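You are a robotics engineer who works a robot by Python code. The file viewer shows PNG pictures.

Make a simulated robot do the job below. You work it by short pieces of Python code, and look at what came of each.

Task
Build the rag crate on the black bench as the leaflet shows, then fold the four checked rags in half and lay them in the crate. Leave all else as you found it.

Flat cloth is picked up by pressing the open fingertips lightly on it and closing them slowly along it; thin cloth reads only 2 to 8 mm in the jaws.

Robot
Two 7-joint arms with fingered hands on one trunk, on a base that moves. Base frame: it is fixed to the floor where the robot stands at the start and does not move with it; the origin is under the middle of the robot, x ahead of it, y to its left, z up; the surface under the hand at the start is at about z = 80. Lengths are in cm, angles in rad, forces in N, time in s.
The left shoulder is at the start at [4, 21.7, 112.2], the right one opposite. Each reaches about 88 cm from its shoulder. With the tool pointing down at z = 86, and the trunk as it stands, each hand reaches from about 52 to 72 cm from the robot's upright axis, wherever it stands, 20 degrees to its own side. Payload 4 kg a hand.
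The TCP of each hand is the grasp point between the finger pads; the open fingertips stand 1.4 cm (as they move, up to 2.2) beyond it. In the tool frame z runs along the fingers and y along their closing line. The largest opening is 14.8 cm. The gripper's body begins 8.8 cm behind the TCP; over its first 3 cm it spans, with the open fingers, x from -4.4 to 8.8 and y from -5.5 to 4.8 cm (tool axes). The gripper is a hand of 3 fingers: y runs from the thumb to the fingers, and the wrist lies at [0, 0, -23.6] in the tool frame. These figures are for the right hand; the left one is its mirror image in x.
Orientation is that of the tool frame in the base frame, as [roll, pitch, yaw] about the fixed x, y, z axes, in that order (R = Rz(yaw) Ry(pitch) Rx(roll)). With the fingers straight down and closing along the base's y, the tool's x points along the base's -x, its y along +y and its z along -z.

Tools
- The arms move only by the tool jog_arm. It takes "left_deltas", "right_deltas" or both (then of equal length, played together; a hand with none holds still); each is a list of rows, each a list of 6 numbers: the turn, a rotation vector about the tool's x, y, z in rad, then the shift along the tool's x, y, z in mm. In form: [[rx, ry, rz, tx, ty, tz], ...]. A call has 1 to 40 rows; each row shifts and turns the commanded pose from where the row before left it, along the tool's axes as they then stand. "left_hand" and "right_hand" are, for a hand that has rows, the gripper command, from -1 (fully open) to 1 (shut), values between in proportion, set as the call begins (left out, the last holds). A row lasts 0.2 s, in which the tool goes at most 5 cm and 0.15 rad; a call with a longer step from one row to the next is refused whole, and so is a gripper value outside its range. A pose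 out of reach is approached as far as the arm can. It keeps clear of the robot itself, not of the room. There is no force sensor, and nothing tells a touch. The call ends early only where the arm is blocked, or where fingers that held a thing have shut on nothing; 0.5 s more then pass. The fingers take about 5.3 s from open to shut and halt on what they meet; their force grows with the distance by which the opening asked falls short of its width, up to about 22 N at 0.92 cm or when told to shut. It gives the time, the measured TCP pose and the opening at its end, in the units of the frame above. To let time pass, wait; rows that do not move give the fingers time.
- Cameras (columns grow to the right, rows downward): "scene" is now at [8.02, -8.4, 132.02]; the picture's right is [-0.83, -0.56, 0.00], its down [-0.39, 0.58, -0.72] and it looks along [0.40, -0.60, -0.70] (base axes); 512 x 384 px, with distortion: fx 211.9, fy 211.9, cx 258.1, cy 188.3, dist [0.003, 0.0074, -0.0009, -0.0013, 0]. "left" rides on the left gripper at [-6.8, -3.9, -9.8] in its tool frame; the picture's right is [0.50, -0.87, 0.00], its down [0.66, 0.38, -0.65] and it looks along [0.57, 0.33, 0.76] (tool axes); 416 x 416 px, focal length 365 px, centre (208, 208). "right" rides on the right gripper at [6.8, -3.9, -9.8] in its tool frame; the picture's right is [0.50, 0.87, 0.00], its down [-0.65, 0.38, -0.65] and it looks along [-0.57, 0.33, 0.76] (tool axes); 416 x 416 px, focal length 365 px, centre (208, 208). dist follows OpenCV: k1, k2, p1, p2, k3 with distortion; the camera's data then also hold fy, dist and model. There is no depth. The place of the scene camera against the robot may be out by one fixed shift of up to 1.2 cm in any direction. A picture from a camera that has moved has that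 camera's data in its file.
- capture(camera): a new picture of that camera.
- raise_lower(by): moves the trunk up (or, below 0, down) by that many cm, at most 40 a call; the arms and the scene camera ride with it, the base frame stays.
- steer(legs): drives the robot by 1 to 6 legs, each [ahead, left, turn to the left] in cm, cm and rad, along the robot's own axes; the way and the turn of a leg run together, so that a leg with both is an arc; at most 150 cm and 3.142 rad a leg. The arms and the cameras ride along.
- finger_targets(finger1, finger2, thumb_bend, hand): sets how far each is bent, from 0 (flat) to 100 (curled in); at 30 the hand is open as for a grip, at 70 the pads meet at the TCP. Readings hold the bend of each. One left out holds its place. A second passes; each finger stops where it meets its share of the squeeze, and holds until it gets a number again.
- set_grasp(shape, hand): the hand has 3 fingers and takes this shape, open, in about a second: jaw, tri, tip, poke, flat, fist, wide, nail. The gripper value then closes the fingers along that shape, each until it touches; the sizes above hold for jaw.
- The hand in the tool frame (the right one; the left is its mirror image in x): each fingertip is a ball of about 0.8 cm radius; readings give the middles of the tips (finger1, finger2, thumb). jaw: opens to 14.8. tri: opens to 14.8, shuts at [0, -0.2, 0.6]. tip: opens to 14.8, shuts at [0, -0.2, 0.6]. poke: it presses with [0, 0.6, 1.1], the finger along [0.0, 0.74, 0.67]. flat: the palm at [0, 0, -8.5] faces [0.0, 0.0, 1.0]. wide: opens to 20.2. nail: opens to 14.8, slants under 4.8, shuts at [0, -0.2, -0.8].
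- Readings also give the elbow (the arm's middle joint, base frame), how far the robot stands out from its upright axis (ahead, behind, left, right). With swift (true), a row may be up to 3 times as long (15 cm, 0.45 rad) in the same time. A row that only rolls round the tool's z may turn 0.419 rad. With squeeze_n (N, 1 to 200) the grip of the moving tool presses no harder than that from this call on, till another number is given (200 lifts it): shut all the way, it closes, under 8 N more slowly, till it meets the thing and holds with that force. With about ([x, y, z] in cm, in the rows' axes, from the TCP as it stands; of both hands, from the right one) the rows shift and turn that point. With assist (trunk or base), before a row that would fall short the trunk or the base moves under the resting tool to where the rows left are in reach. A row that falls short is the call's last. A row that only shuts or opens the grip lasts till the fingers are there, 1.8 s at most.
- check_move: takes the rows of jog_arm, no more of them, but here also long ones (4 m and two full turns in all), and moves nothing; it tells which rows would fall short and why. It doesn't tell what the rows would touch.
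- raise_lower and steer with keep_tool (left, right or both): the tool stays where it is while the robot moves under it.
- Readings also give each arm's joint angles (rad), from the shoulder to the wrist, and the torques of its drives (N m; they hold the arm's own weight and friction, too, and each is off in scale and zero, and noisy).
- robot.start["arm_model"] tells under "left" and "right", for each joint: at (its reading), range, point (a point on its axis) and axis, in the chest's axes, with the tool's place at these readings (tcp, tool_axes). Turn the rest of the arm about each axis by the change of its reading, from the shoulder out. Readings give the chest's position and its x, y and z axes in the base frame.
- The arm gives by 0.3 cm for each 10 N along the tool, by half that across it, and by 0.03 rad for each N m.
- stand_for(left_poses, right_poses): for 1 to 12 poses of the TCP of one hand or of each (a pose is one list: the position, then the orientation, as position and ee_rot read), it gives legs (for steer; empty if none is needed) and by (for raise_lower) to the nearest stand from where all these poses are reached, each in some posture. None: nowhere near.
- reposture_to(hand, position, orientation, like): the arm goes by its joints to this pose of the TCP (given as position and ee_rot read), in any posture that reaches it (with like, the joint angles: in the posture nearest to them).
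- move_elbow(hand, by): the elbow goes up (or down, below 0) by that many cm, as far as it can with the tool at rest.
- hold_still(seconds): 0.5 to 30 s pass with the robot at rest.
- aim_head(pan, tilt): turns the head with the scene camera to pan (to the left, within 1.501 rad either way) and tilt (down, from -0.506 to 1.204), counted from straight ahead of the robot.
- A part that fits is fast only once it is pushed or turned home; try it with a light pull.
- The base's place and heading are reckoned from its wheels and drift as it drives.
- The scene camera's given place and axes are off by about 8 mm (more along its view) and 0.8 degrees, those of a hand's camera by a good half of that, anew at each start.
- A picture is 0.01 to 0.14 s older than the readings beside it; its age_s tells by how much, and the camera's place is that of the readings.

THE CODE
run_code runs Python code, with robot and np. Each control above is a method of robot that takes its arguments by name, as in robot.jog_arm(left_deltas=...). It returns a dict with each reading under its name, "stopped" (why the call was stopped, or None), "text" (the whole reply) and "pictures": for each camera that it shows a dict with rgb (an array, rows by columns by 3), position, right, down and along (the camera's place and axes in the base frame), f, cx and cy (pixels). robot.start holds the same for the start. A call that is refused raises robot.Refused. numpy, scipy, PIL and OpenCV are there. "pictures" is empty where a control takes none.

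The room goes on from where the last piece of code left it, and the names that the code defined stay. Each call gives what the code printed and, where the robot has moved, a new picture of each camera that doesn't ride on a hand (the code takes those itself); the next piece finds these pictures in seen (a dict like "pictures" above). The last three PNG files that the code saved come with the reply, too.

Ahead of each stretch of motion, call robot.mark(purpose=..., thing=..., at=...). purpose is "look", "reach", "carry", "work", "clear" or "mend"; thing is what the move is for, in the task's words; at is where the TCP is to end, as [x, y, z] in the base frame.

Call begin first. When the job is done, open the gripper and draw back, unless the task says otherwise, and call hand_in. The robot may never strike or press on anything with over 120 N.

Request:
begin()

```text
The code runs in /workdir/runs/start0.
time: 0.0
left_position: [44.97, -4.9, 97.51]
left_ee_rot: [3.14, 0.0, -3.142]
left_finger_gap: 14.8
left_shape: jaw
left_bend: [30.0, 30.0, 30.0]
left_fingertips: [[-7.05, 4.08, 0.59], [7.1, 4.1, 0.58], [0.07, -8.18, 0.56]]
left_joint angles: [1.85, 0.112, -1.648, 1.616, -1.876, 1.833, -0.661]
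left_joint torques: [16.4, -2.02, 4.27, -1.03, -0.24, -0.21, 0.07]
left_elbow: [39.3, 22.7, 122.1]
right_position: [35.36, -37.35, 95.67]
right_ee_rot: [3.14, -0.002, 3.14]
right_finger_gap: 14.8
right_shape: jaw
right_bend: [30.0, 30.0, 30.0]
right_fingertips: [[7.08, 4.09, 0.52], [-7.14, 4.09, 0.61], [0.02, -8.16, 0.62]]
right_joint angles: [-0.318, 2.271, 0.099, 2.201, 2.323, -1.152, -0.607]
right_joint torques: [11.34, 13.41, 5.77, -2.32, -0.06, -0.12, -0.04]
right_elbow: [14.2, -49.4, 133.8]
trunk travel left (down, up): [-29.2, 21.4]
robot x, y, heading: [-0.01, 0.19, -0.003]
stands out: [54.0, 28.0, 28.0, 58.0]
chest position: [0.44, -0.2, 112.1]
chest axes: [[1.0, 0.0, -0.0039], [0.0, 1.0, 0.0018], [0.0039, -0.0018, 1.0]]
head pan, tilt: [-0.979, 0.766]
at 0 s; pictures: scene
```

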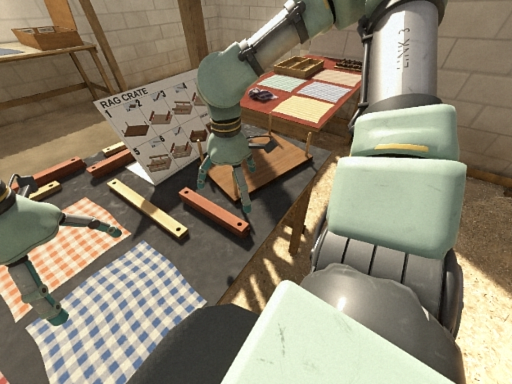

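```python
import numpy as np, cv2, json
from PIL import Image
print(robot.start.keys())
for k,v in robot.start.items():
    if k not in('pictures','text'): print(k, v)
def save(p,name,s=2):
    im=Image.fromarray(p['rgb']); im=im.resize((im.width*s,im.height*s),Image.LANCZOS); im.save(name)
for c in ['scene','left','right']:
    r=robot.capture(camera=c)
    p=r['pictures'][c]
    print(c,{k:v for k,v in p.items() if k!='rgb'})
    save(p,c+'.png',3 if c=='scene' else 2)
```

```text
dict_keys(['stopped', 'text', 'time', 'left_position', 'left_ee_rot', 'left_finger_gap', 'left_shape', 'left_bend', 'left_fingertips', 'left_joint angles', 'left_joint torques', 'left_elbow', 'right_position', 'right_ee_rot', 'right_finger_gap', 'right_shape', 'right_bend', 'right_fingertips', 'right_joint angles', 'right_joint torques', 'right_elbow', 'trunk travel left (down, up)', 'robot x, y, heading', 'stands out', 'chest position', 'chest axes', 'head pan, tilt', 'pictures', 'arm_model'])
stopped None
time 0.0
left_position [44.97, -4.9, 97.51]
left_ee_rot [3.14, 0.0, -3.142]
left_finger_gap 14.8
left_shape jaw
left_bend [30.0, 30.0, 30.0]
left_fingertips [[-7.05, 4.08, 0.59], [7.1, 4.1, 0.58], [0.07, -8.18, 0.56]]
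left_joint angles [1.85, 0.112, -1.648, 1.616, -1.876, 1.833, -0.661]
left_joint torques [16.4, -2.02, 4.27, -1.03, -0.24, -0.21, 0.07]
left_elbow [39.3, 22.7, 122.1]
right_position [35.36, -37.35, 95.67]
right_ee_rot [3.14, -0.002, 3.14]
right_finger_gap 14.8
right_shape jaw
right_bend [30.0, 30.0, 30.0]
right_fingertips [[7.08, 4.09, 0.52], [-7.14, 4.09, 0.61], [0.02, -8.16, 0.62]]
right_joint angles [-0.318, 2.271, 0.099, 2.201, 2.323, -1.152, -0.607]
right_joint torques [11.34, 13.41, 5.77, -2.32, -0.06, -0.12, -0.04]
right_elbow [14.2, -49.4, 133.8]
trunk travel left (down, up) [-29.2, 21.4]
robot x, y, heading [-0.01, 0.19, -0.003]
stands out [54.0, 28.0, 28.0, 58.0]
chest position [0.44, -0.2, 112.1]
chest axes [[1.0, 0.0, -0.0039], [0.0, 1.0, 0.0018], [0.0039, -0.0018, 1.0]]
head pan, tilt [-0.979, 0.766]
arm_model {'left': {'at': [1.8504, 0.11083, -1.64742, 1.61617, -1.87675, 1.8326, -0.66165], 'range': [[-1.15192, 2.96706], [-0.40143, 2.56563], [-2.56563, 2.56563], [0.03491, 2.51327], [-2.86234, 2.86234], [-2.86234, 2.86234], [-3.00197, 3.00197]], 'point': [[3.56, 14.84, 0.07], [3.56, 21.86, 0.06], [14.01, 23.08, 3.1], [38.79, 22.94, 10.08], [42.42, 14.29, 10.44], [44.01, -4.5, 9.43], [44.05, -4.51, 3.93]], 'axis': [[0.0, -1.0, 0.0018], [-0.2798, 0.0017, 0.9601], [-0.9542, -0.1111, -0.2779], [0.2709, 0.0744, -0.9597], [-0.084, 0.995, 0.0534], [0.6792, 0.5329, 0.5047], [-0.0083, 0.002, 1.0]], 'slides': [False, False, False, False, False, False, False], 'tcp': [44.2, -4.55, -14.14], 'tool_axes': [[-1.0, 0.0003, -0.0083], [0.0003, 1.0, -0.002], [0.0083, -0.002, -1.0]]}, 'right': {'at': [-0.31713, 2.27085, 0.09966, 2.20103, 2.32216, -1.15209, -0.60737], 'range': [[-1.15192, 2.96706], [-0.40143, 2.56563], [-2.56563, 2.56563], [0.03491, 2.51327], [-2.86234, 2.86234],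 [-2.86234, 2.86234], [-3.00197, 3.00197]], 'point': [[3.56, -14.44, 0.12], [3.56, -21.45, 0.14], [5.73, -29.82, 6.87], [13.72, -49.16, 21.87], [21.85, -46.44, 18.04], [34.44, -36.97, 7.63], [34.48, -36.98, 2.13]], 'axis': [[0.0, -1.0, 0.0018], [-0.9514, 0.0006, 0.308], [0.1984, -0.7637, 0.6143], [0.1398, 0.6424, 0.7535], [0.6668, 0.5015, -0.5513], [0.714, -0.4956, -0.4945], [0.0069, -0.0016, -1.0]], 'slides': [False, False, False, False, False, False, False], 'tcp': [34.61, -37.0, -15.94], 'tool_axes': [[-1.0, 0.0009, -0.0069], [0.0009, 1.0, -0.0015], [0.0069, -0.0016, -1.0]]}}
scene {'position': array([  8.02,  -8.4 , 132.02]), 'right': array([-0.8296, -0.5583,  0.0023]), 'down': array([-0.39  ,  0.5767, -0.7179]), 'along': array([ 0.3995, -0.5965, -0.6962]), 'f': 211.9, 'cx': 258.1, 'cy': 188.3, 'fy': 211.9, 'dist': array([ 0.003 ,  0.0074, -0.0009, -0.0013,  0.    ]), 'model': 'radial', 'age_s': 0.091}
left {'position': array([ 51.77,  -8.81, 107.27]), 'right': array([-0.5001, -0.866 , -0.0027]), 'down': array([-0.656 ,  0.3768,  0.6539]), 'along': array([-0.5653,  0.3288, -0.7566]), 'f': 365.3, 'cx': 208.0, 'cy': 208.0, 'age_s': 0.077}
right {'position': array([ 28.58, -41.3 , 105.47]), 'right': array([-0.4992,  0.8665,  0.0027]), 'down': array([0.6559, 0.3759, 0.6546]), 'along': array([ 0.5663,  0.3286, -0.7559]), 'f': 365.3, 'cx': 208.0, 'cy': 208.0, 'age_s': 0.076}
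at 0 s; pictures: scene.png, left.png, right.png
```

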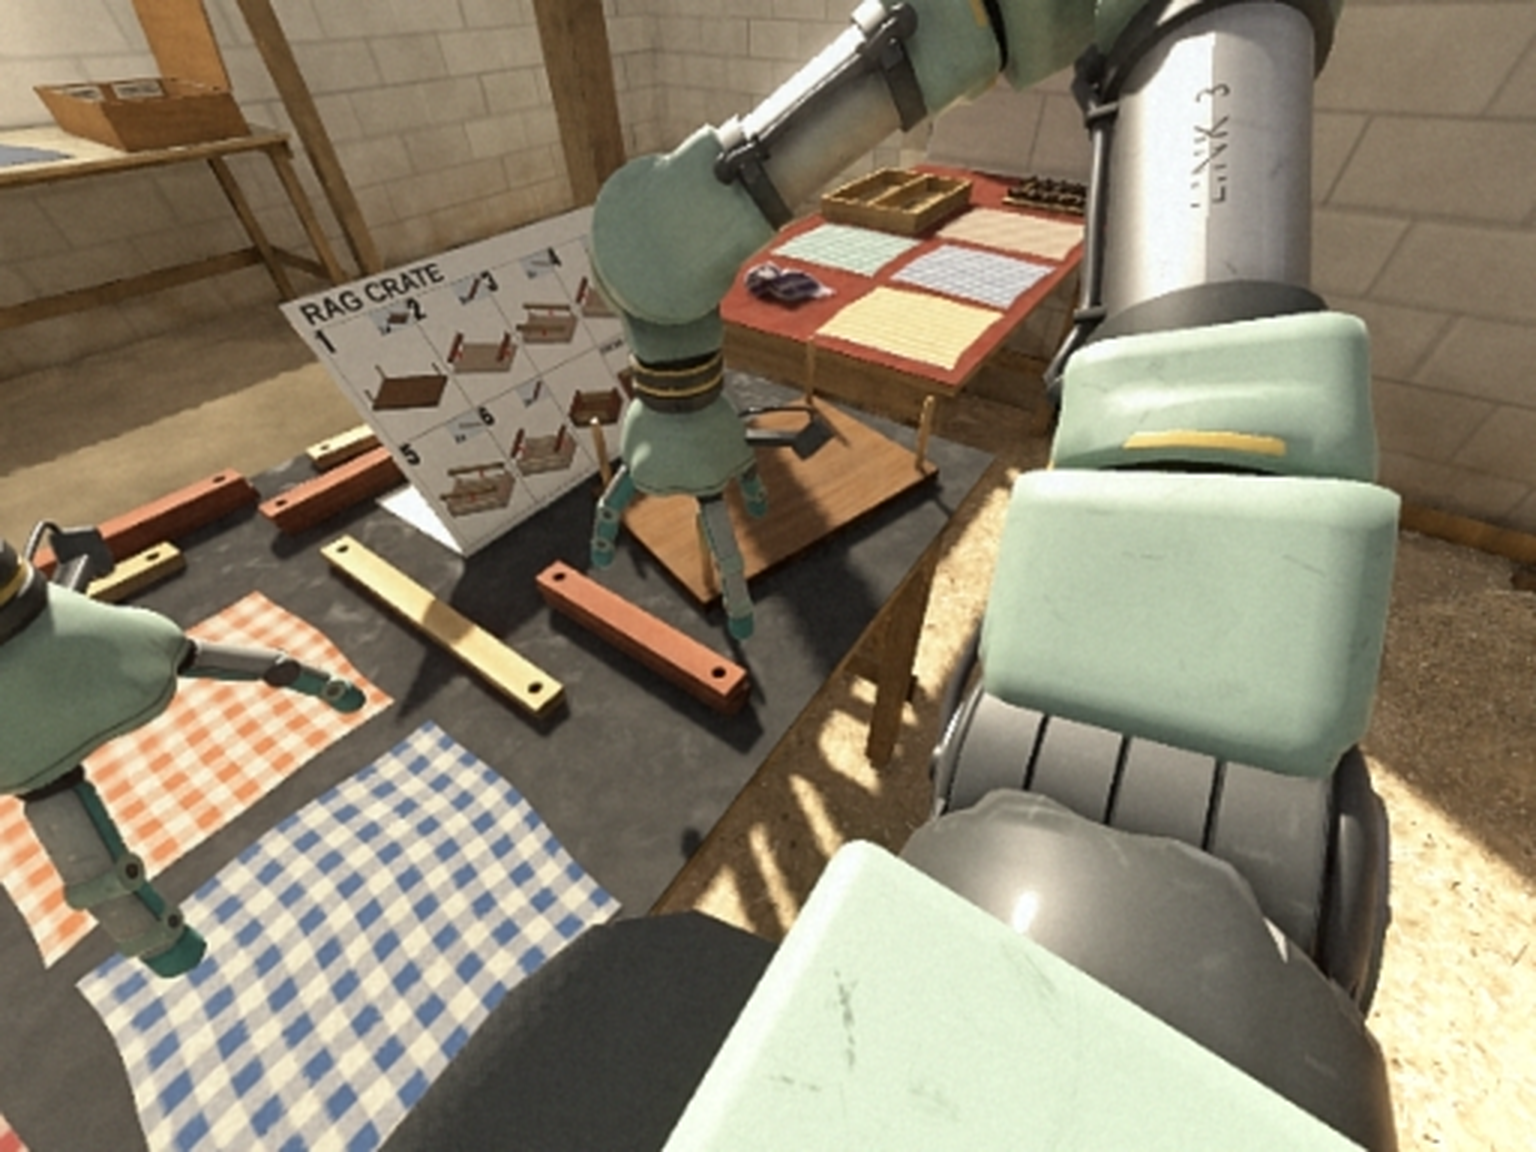

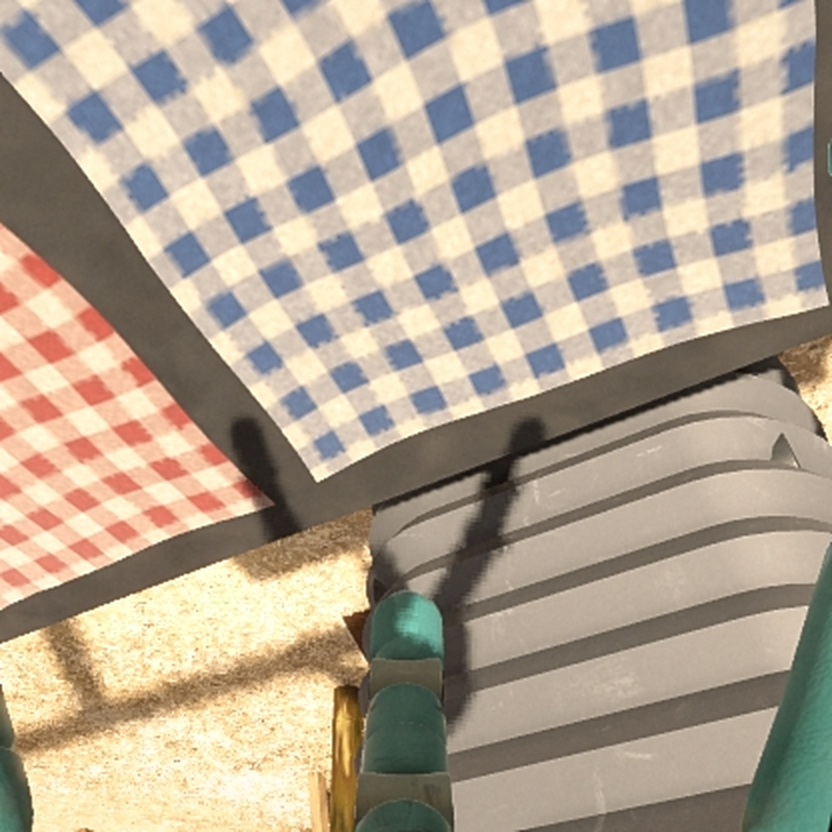

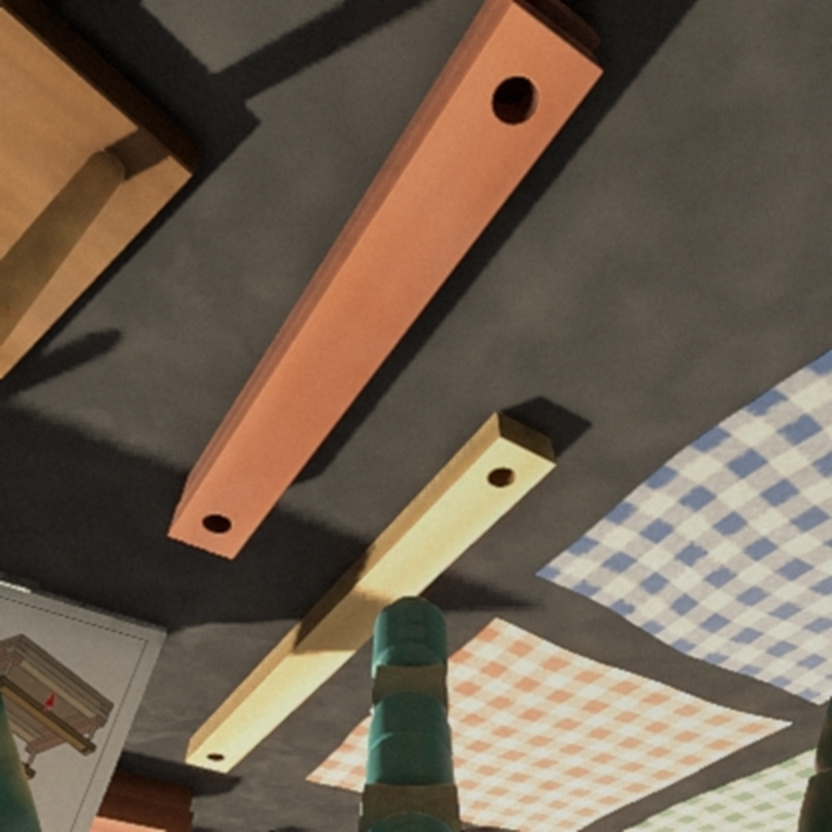

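```python
pics={}
pics['s0']=robot.capture(camera='scene')['pictures']['scene']
pics['r0']=robot.capture(camera='right')['pictures']['right']
pics['l0']=robot.capture(camera='left')['pictures']['left']
def crop(p,box,s,name):
    im=Image.fromarray(p['rgb']).crop(box); im=im.resize((im.width*s,im.height*s),Image.BICUBIC); im.save(name)
crop(pics['s0'],(85,60,225,195),9,'leaf.png')
robot.mark(purpose='look',thing='black bench',at=[44.97,-4.9,97.5])
r=robot.aim_head(pan=0.1,tilt=0.75)
print(r['text'])
pics['s1']=robot.capture(camera='scene')['pictures']['scene']
save(pics['s1'],'scene.png',3)
```

```text
time: 1.7
left_position: [44.98, -4.85, 97.49]
left_ee_rot: [3.138, 0.0, -3.142]
left_finger_gap: 14.8
left_shape: jaw
left_bend: [30.0, 30.0, 30.0]
left_fingertips: [[-7.05, 4.08, 0.59], [7.1, 4.1, 0.58], [0.07, -8.18, 0.56]]
left_joint angles: [1.85, 0.112, -1.648, 1.616, -1.876, 1.833, -0.663]
left_joint torques: [16.56, -1.65, 3.68, -1.15, -0.15, -0.13, -0.03]
left_elbow: [39.3, 22.7, 122.1]
right_position: [35.33, -37.36, 95.64]
right_ee_rot: [3.138, -0.002, 3.14]
right_finger_gap: 14.8
right_shape: jaw
right_bend: [30.0, 30.0, 30.0]
right_fingertips: [[7.08, 4.09, 0.52], [-7.14, 4.09, 0.61], [0.02, -8.16, 0.62]]
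right_joint angles: [-0.316, 2.269, 0.099, 2.201, 2.323, -1.152, -0.609]
right_joint torques: [11.24, 13.54, 5.91, -2.33, -0.07, -0.11, -0.03]
right_elbow: [14.2, -49.4, 133.8]
trunk travel left (down, up): [-29.2, 21.4]
robot x, y, heading: [-0.01, 0.19, -0.003]
stands out: [54.0, 28.0, 29.0, 58.0]
chest position: [0.45, -0.2, 112.1]
chest axes: [[1.0, 0.0, -0.004], [0.0, 1.0, 0.0018], [0.004, -0.0018, 1.0]]
head pan, tilt: [0.099, 0.75]
at 2 s; pictures: scene, leaf.png, scene.png
```

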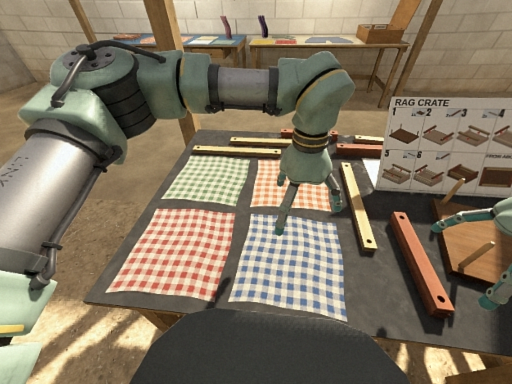

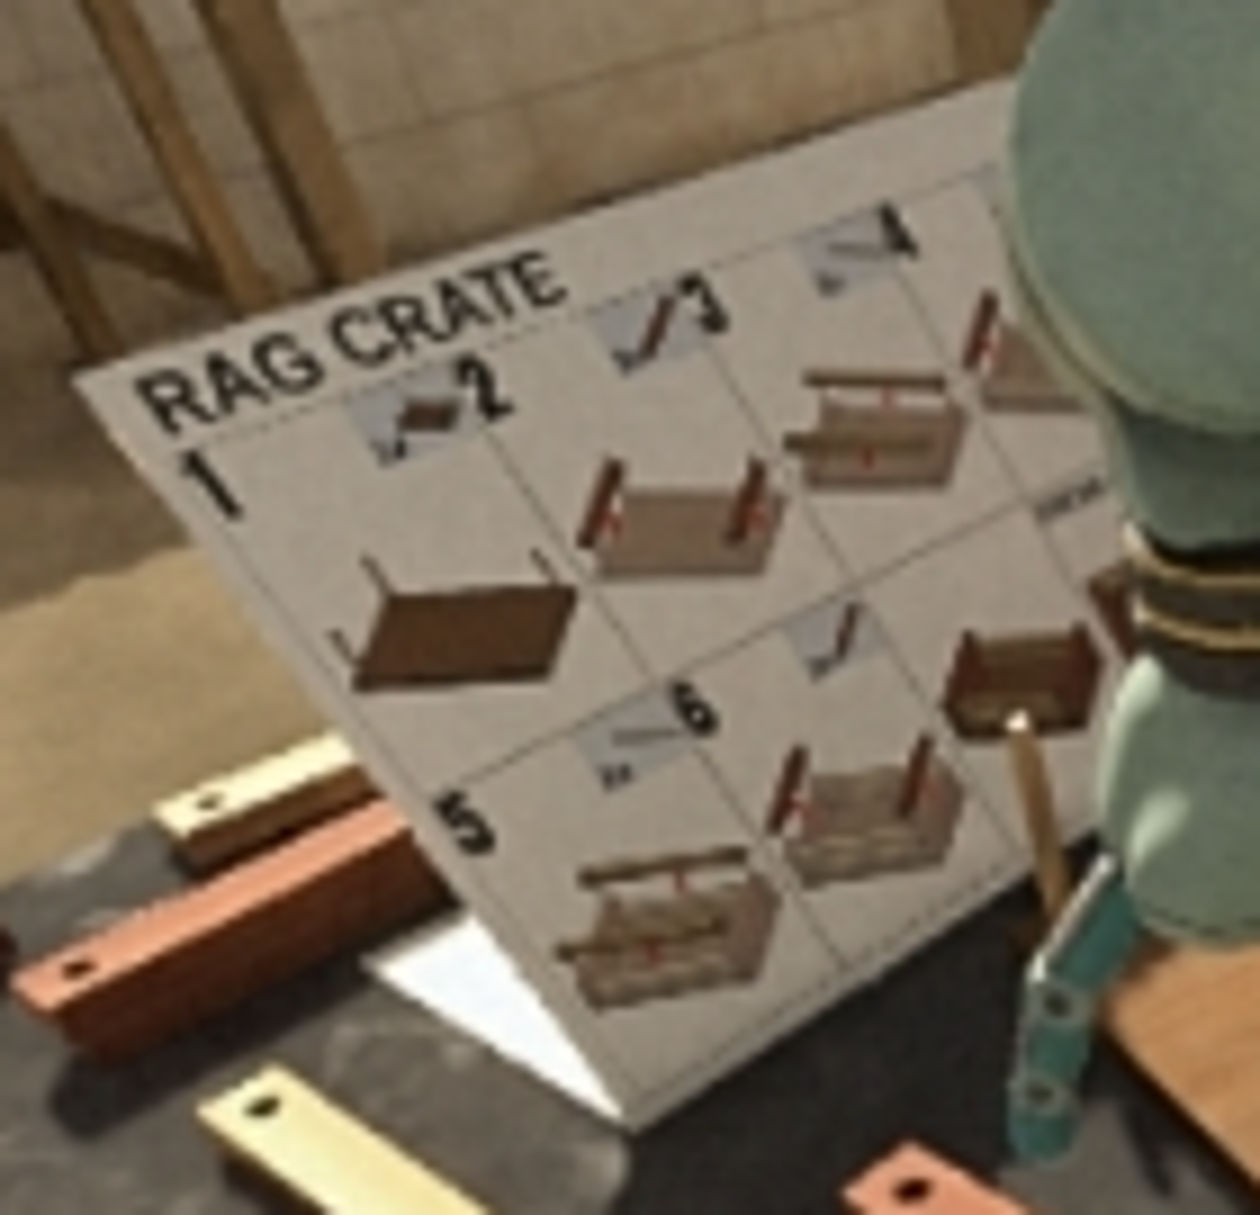

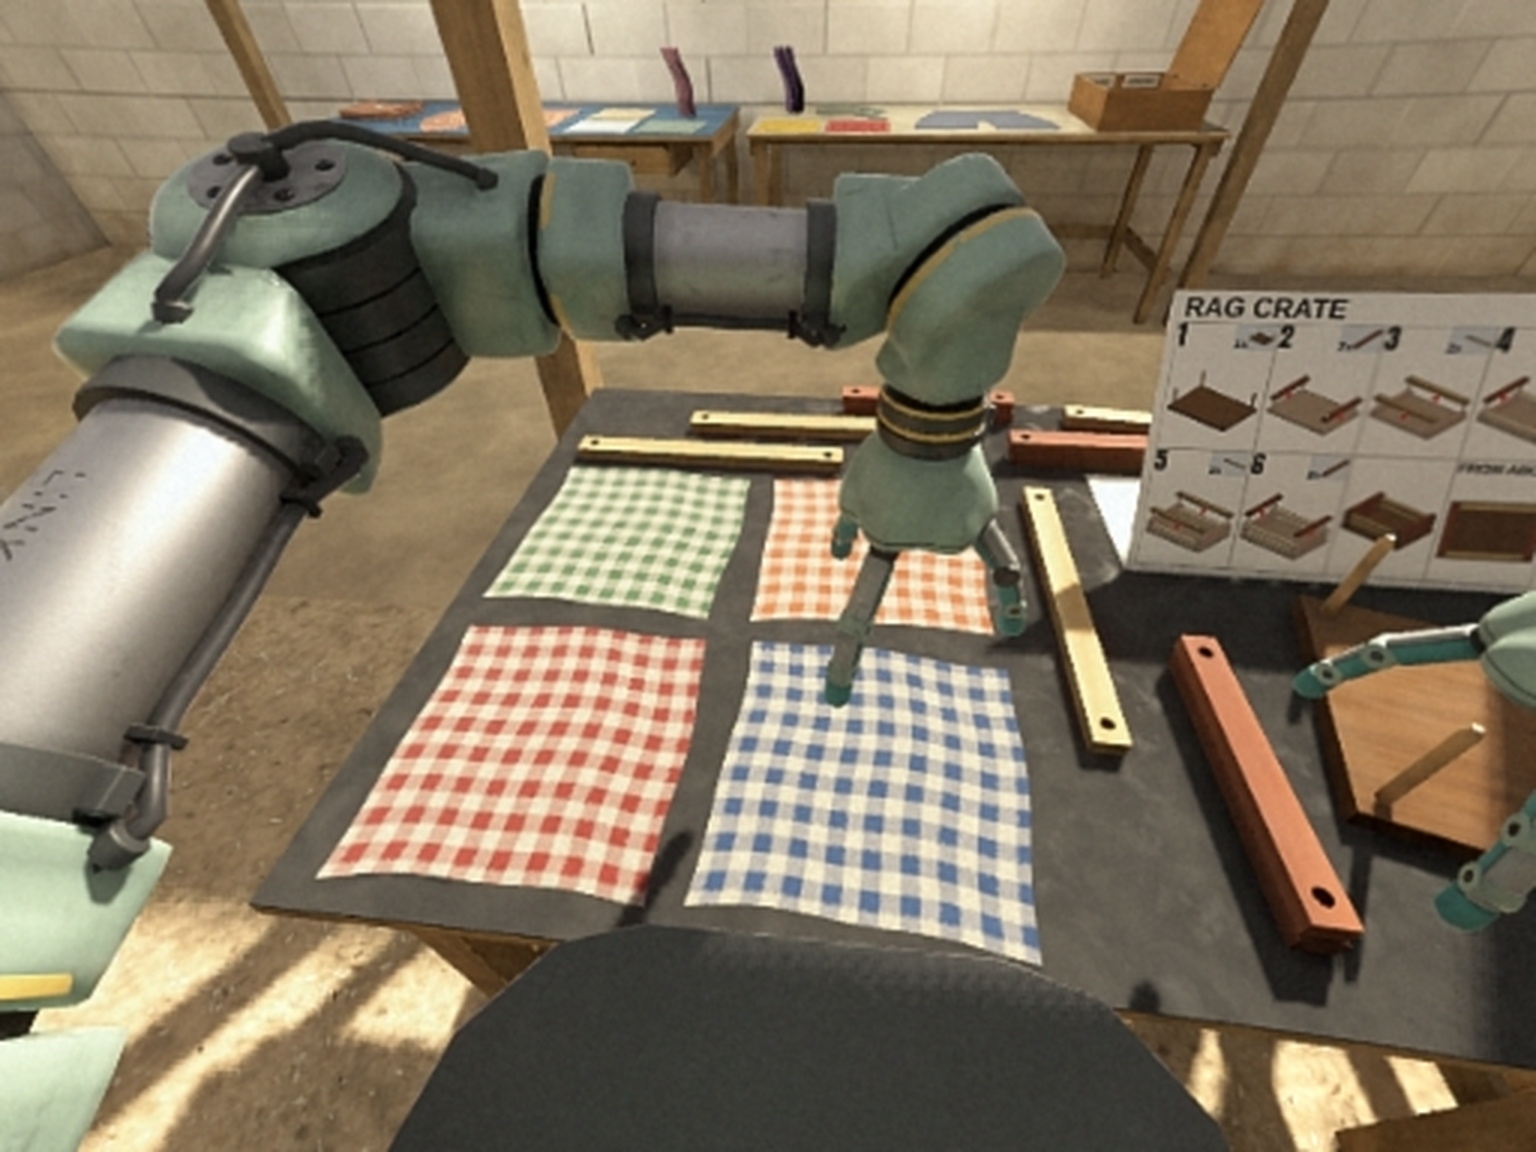

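```python
robot.mark(purpose='look',thing='leaflet',at=[44.97,-4.9,97.5])
r=robot.aim_head(pan=-0.5,tilt=0.65)
ims=[robot.capture(camera='scene')['pictures']['scene'] for i in range(6)]
p=dict(ims[0]); p['rgb']=np.mean([i['rgb'] for i in ims],0).round().astype(np.uint8)
pics['s2']=p
print({k:v for k,v in p.items() if k!='rgb'})
save(p,'scene.png',3)
crop(pics['s1'],(370,90,512,200),10,'leaf.png')
```

```text
{'position': array([ 11.73,  -5.24, 133.2 ]), 'right': array([-4.783e-01, -8.782e-01,  4.000e-04]), 'down': array([-0.5341,  0.2906, -0.7939]), 'along': array([ 0.6971, -0.3799, -0.6081]), 'f': 211.9, 'cx': 258.1, 'cy': 188.3, 'fy': 211.9, 'dist': array([ 0.003 ,  0.0074, -0.0009, -0.0013,  0.    ]), 'model': 'radial', 'age_s': 0.093}
at 3 s; pictures: scene, scene.png, leaf.png
```

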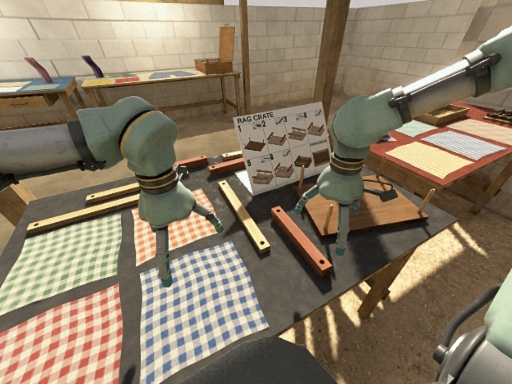

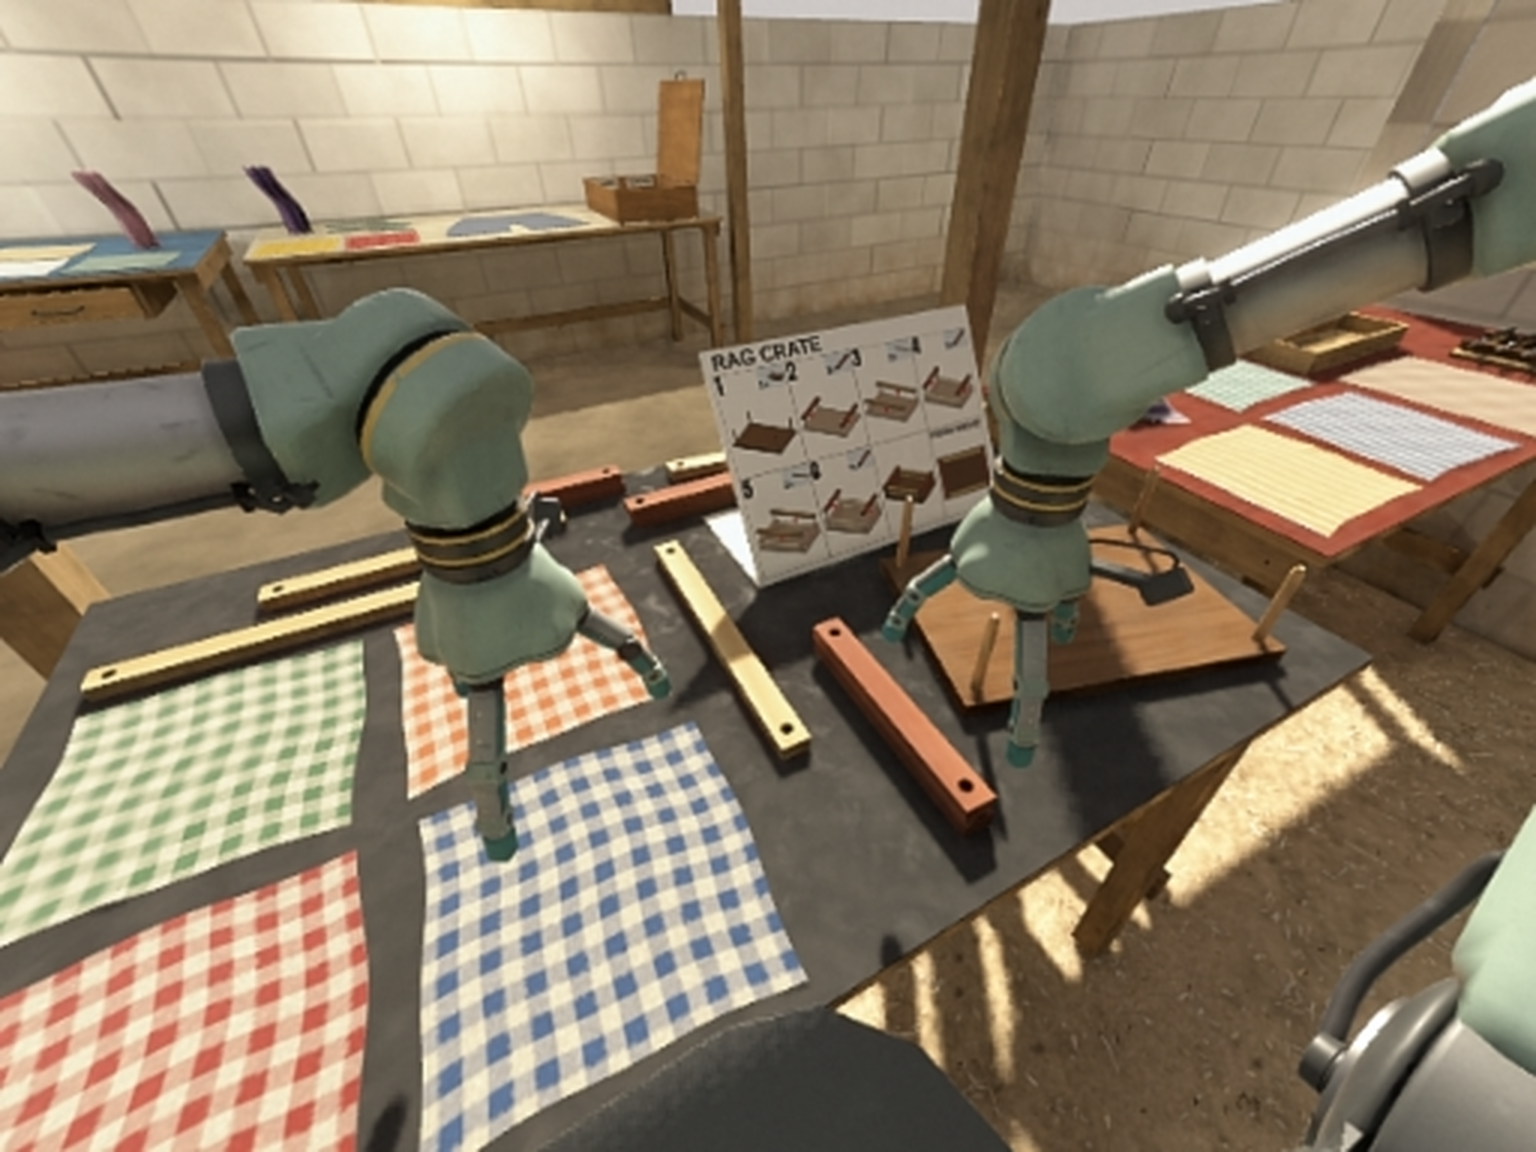

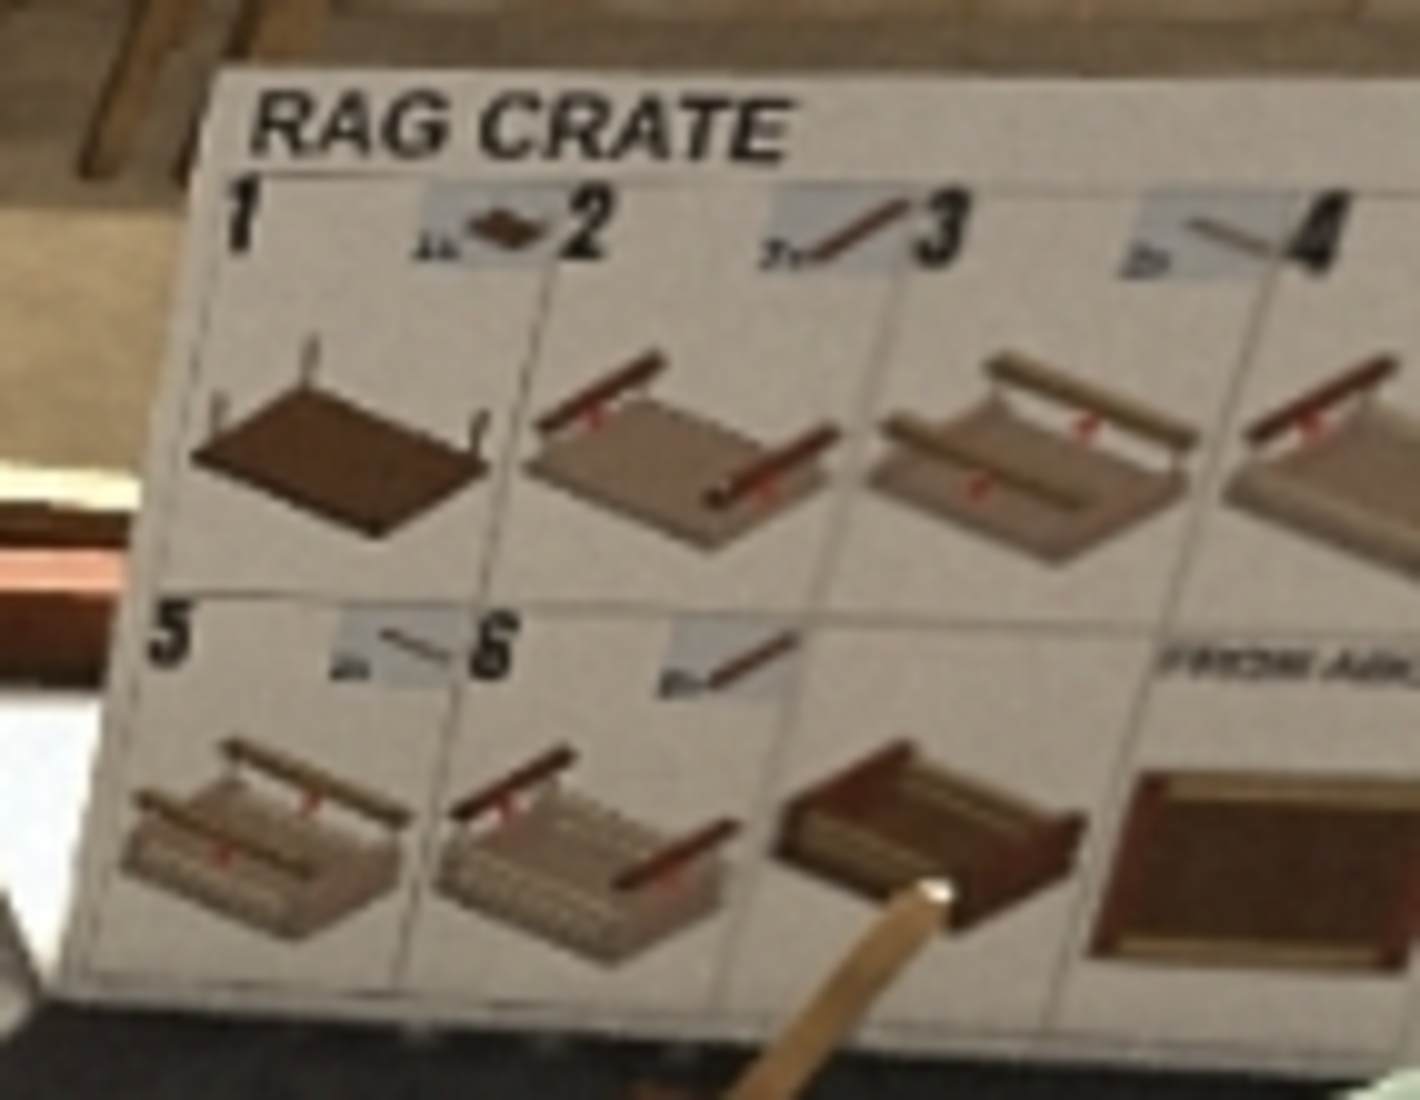

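```python
crop(pics['s2'],(228,95,340,200),12,'leaf.png')
crop(pics['s2'],(255,150,460,300),7,'a.png')
crop(pics['s1'],(180,115,400,180),7,'b.png')
```

```text
at 3 s; pictures: leaf.png, a.png, b.png
```

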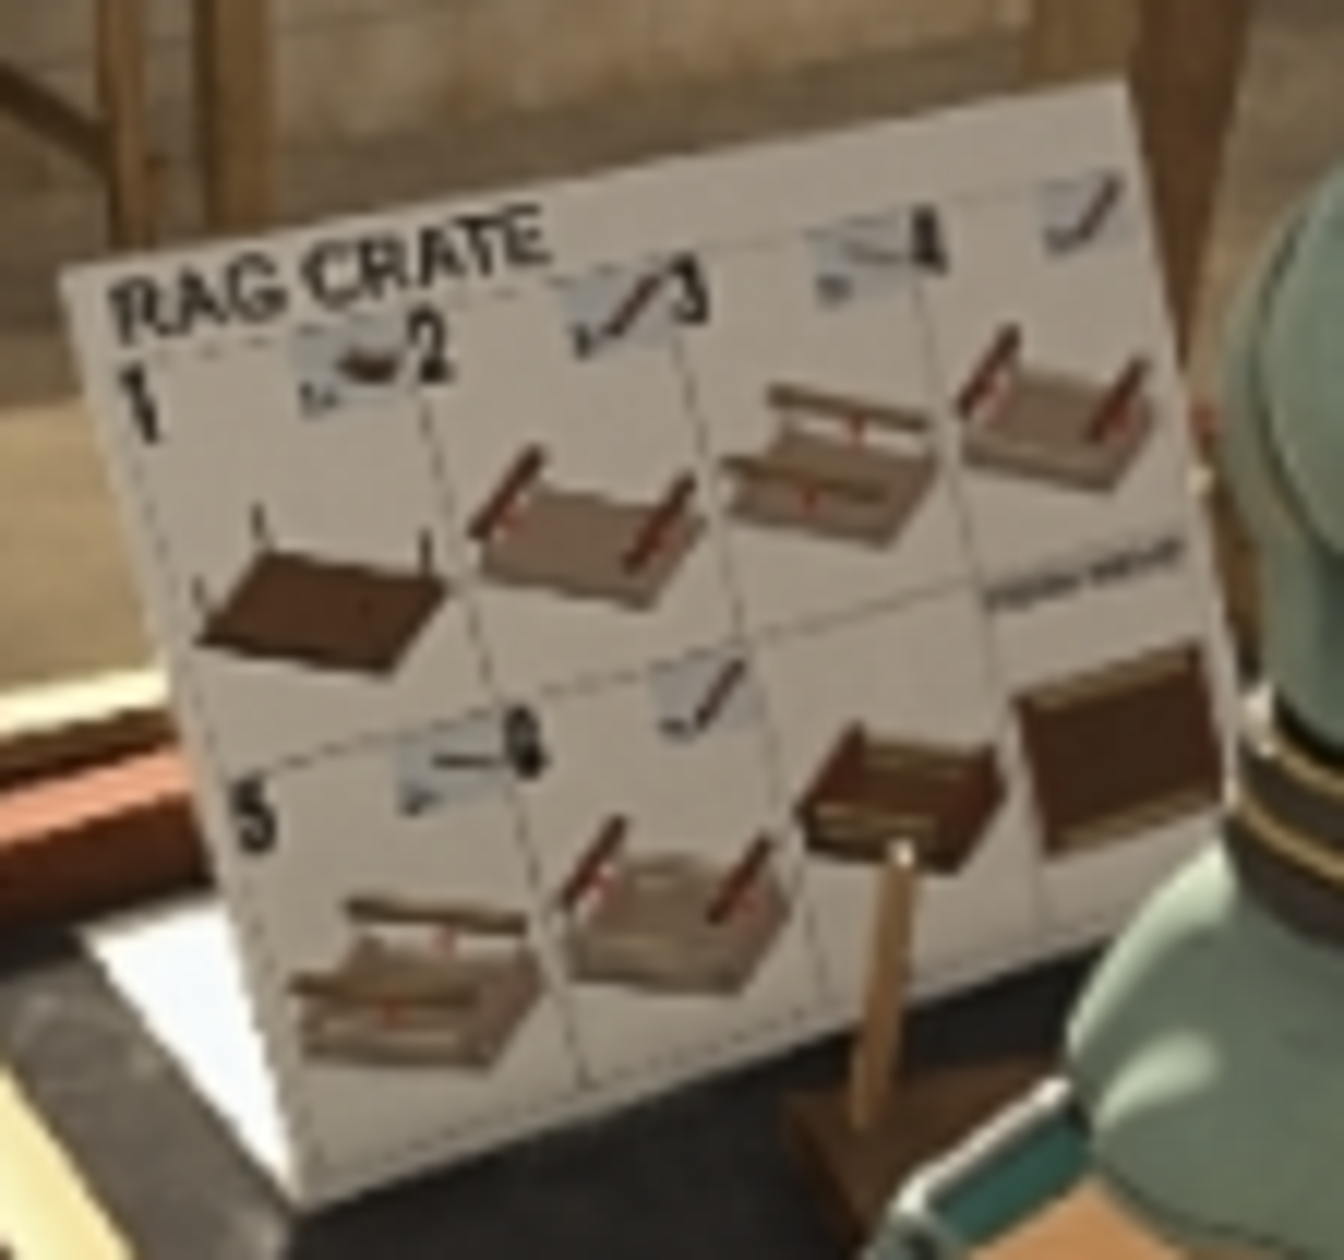

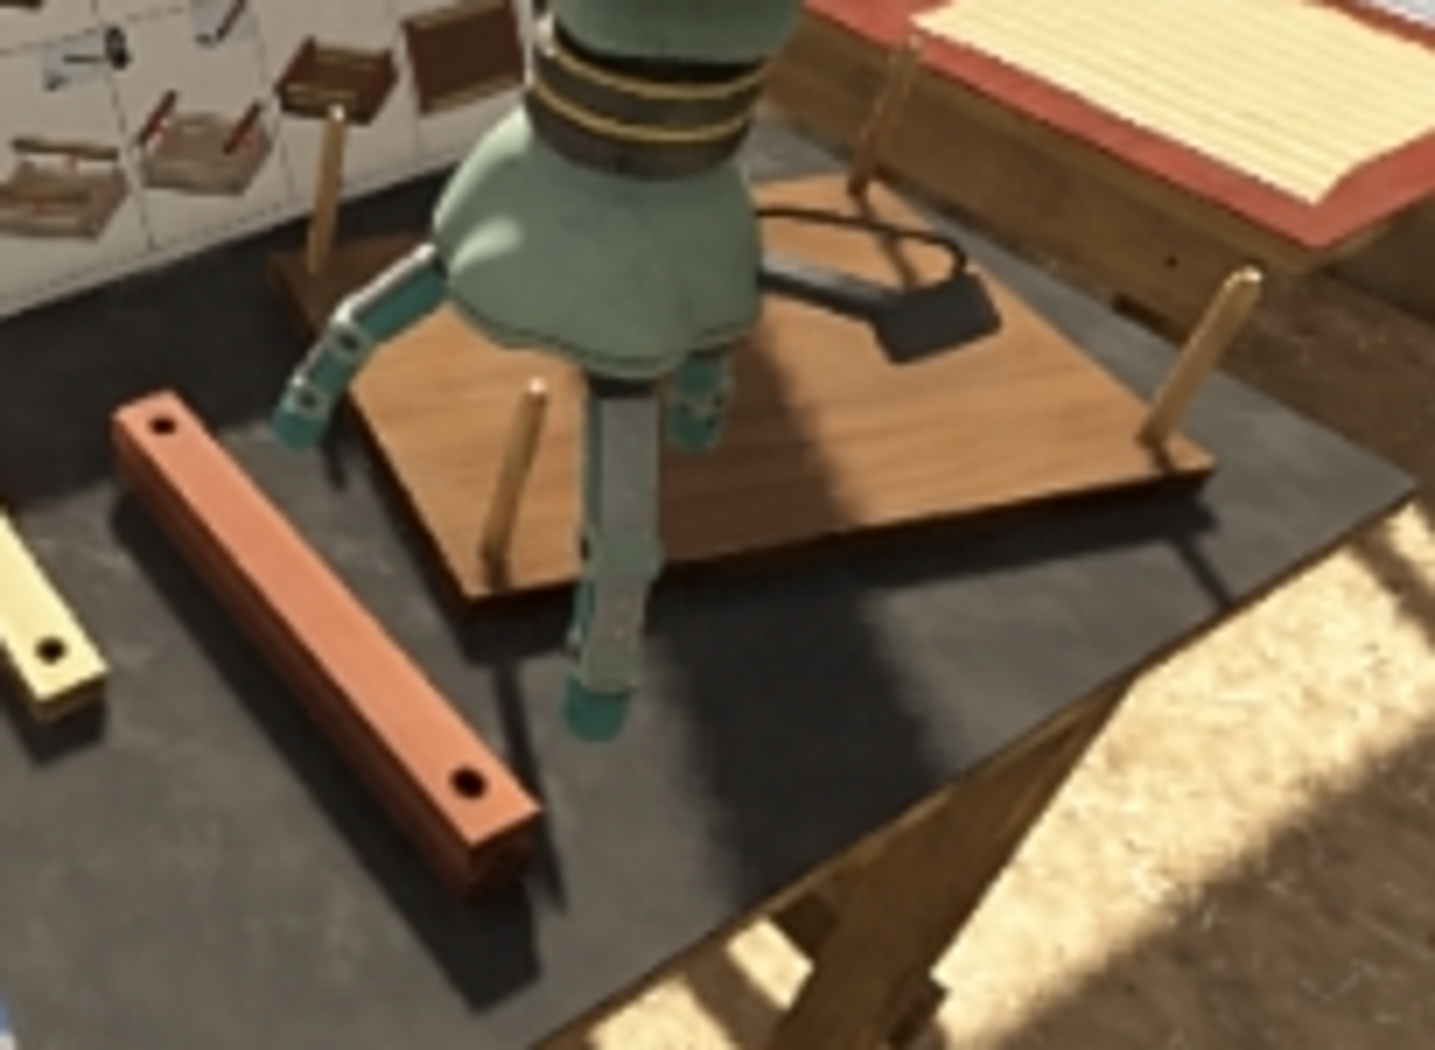

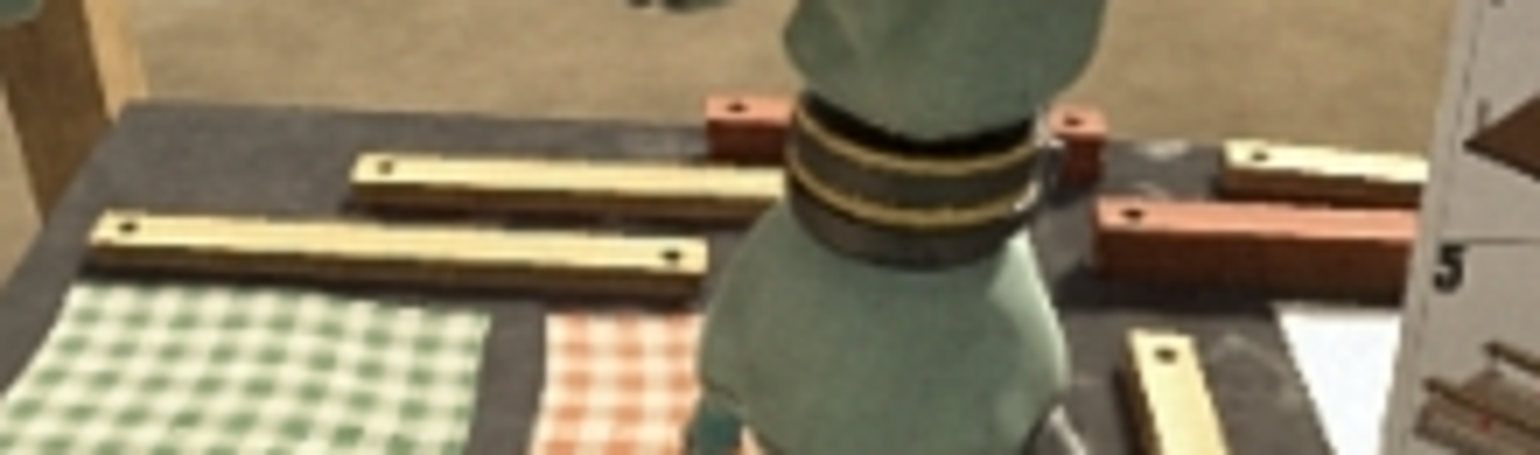

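```python
from scipy.spatial.transform import Rotation as Rot
from scipy.optimize import least_squares
np.set_printoptions(precision=3,suppress=True,linewidth=150)
def Kd(p):
    K=np.array([[p['f'],0,p['cx']],[0,p.get('fy',p['f']),p['cy']],[0,0,1.]])
    return K,np.array(p.get('dist',np.zeros(5)),float)
def Rc(p):
    M=np.array([p['right'],p['down'],p['along']],float).T
    U,_,Vt=np.linalg.svd(M); return U@Vt
def ray(p,u,v):
    K,d=Kd(p)
    x=cv2.undistortPoints(np.array([[[u,v]]],float),K,d)[0,0]
    r=Rc(p)@np.array([x[0],x[1],1.]); return r/np.linalg.norm(r)
def onz(p,u,v,z):
    r=ray(p,u,v); o=np.array(p['position'],float); return o+r*(z-o[2])/r[2]
def proj(p,P):
    P=np.atleast_2d(np.array(P,float)); K,d=Kd(p)
    c=(P-np.array(p['position']))@Rc(p)
    x=c[:,0]/c[:,2]; y=c[:,1]/c[:,2]; r2=x*x+y*y
    k=1+d[0]*r2+d[1]*r2*r2+d[4]*r2**3
    xd=x*k+2*d[2]*x*y+d[3]*(r2+2*x*x); yd=y*k+d[2]*(r2+2*y*y)+2*d[3]*x*y
    o=np.stack([K[0,0]*xd+K[0,2],K[1,1]*yd+K[1,2]],1); o[c[:,2]<=0]=-1e4
    return o
def tri(obs):
    A=np.zeros((3,3));b=np.zeros(3)
    for p,u,v in obs:
        r=ray(p,u,v); M=np.eye(3)-np.outer(r,r); A+=M; b+=M@np.array(p['position'])
    X=np.linalg.solve(A,b)
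    return X,[ (proj(p,X)[0]-[u,v]).round(1) for p,u,v in obs]
def topview(p,z,xr,yr,s=8,name=None,grid=10):
    xs=np.arange(xr[1],xr[0],-1/s); ys=np.arange(yr[1],yr[0],-1/s)
    X,Y=np.meshgrid(xs,ys,indexing='ij')
    uv=proj(p,np.stack([X.ravel(),Y.ravel(),np.full(X.size,z)],1)).reshape(X.shape+(2,)).astype(np.float32)
    im=cv2.remap(p['rgb'],uv[...,0],uv[...,1],cv2.INTER_CUBIC)
    if grid:
        ov=im.copy()
        for x in range(int(np.ceil(xr[0]/grid))*grid,int(xr[1])+1,grid):
            i=int(round((xr[1]-x)*s)); cv2.line(ov,(0,i),(im.shape[1],i),(0,255,255),1); cv2.putText(im,str(x),(2,i-2),0,0.5,(255,255,0),1); cv2.putText(ov,str(x),(2,i-2),0,0.5,(255,255,0),1)
        for y in range(int(np.ceil(yr[0]/grid))*grid,int(yr[1])+1,grid):
            j=int(round((yr[1]-y)*s)); cv2.line(ov,(j,0),(j,im.shape[0]),(0,255,255),1); cv2.putText(im,str(y),(j+2,14),0,0.5,(255,255,0),1); cv2.putText(ov,str(y),(j+2,14),0,0.5,(255,255,0),1)
        im=cv2.addWeighted(im,0.65,ov,0.35,0)
    if name: Image.fromarray(im).save(name)
    return im
s0,s1,s2,r0,l0=[pics[k] for k in ['s0','s1','s2','r0','l0']]
f3=lambda u,v:((u+.5)/3-.5,(v+.5)/3-.5)
f2=lambda u,v:((u+.5)/2-.5,(v+.5)/2-.5)
print('red near hole',tri([(s2,*f3(965,786)),(s1,*f3(1323,896)),(s0,*f3(718,672)),(r0,*f2(515,100))]))
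print('red far hole',tri([(s2,*f3(834,632)),(s1,*f3(1206,652)),(s0,*f3(558,577)),(r0,*f2(216,523))]))
print('yel near hole',tri([(s2,*f3(786,729)),(s1,*f3(1107,723)),(s0,*f3(535,687)),(r0,*f2(501,477))]))
print('yel far hole',tri([(s2,*f3(670,551)),(s1,*f3(1039,497)),(s0,*f3(342,548)),(r0,*f2(215,757))]))
print('blue corner',tri([(s2,*f3(694,722)),(s1,*f3(1008,671)),(s0,*f3(432,722)),(r0,*f2(537,574))]))
print('blue corner nl',tri([(s1,*f3(686,905)),(l0,*f2(317,483))]))
print('blue corner nr',tri([(s1,*f3(1042,965)),(s2,*f3(808,980)),(l0,*f2(829,305))]))
print('board corner',tri([(s2,*f3(967,706)),(s1,*f3(1352,812)),(r0,*f2(192,174))]))
topview(s1,80,(15,115),(-85,50),9,'a.png')
topview(s2,80,(15,115),(-95,40),9,'b.png')
```

```text
red near hole (array([ 32.668, -35.488,  83.92 ]), [array([-0.8, -1. ]), array([-2.2,  2. ]), array([-0.3, -2.3]), array([ 3.1, -6.3])])
red far hole (array([ 55.046, -36.332,  83.395]), [array([-0.3, -0.4]), array([-1.7,  1.8]), array([ 0.4, -2.3]), array([ 1.9, -0.9])])
yel near hole (array([ 47.264, -25.678,  81.582]), [array([-0.5, -1.2]), array([-1.5,  1.7]), array([ 0.1, -2.4]), array([ 2.6, -3.3])])
yel far hole (array([ 82.455, -26.81 ,  80.849]), [array([-0.3, -0.9]), array([-0.9,  1.2]), array([ 0.4, -2.2]), array([ 3.1, -3. ])])
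blue corner (array([ 53.904, -18.337,  79.742]), [array([-0.5, -1. ]), array([-1.5,  1.4]), array([-0. , -3.4]), array([ 3.3, -4.5])])
blue corner nl (array([29.6  ,  9.824, 79.634]), [array([-1.5, -1.1]), array([ 3.8, -1. ])])
blue corner nr (array([ 27.548, -16.409,  79.675]), [array([-2.2,  1.8]), array([-1.1, -1.5]), array([ 7.5, -1.4])])
board corner (array([ 40.27 , -42.779,  82.597]), [array([-1., -1.]), array([0.8, 1.4]), array([ 0.3, -1.4])])
at 3 s; pictures: a.png, b.png
```

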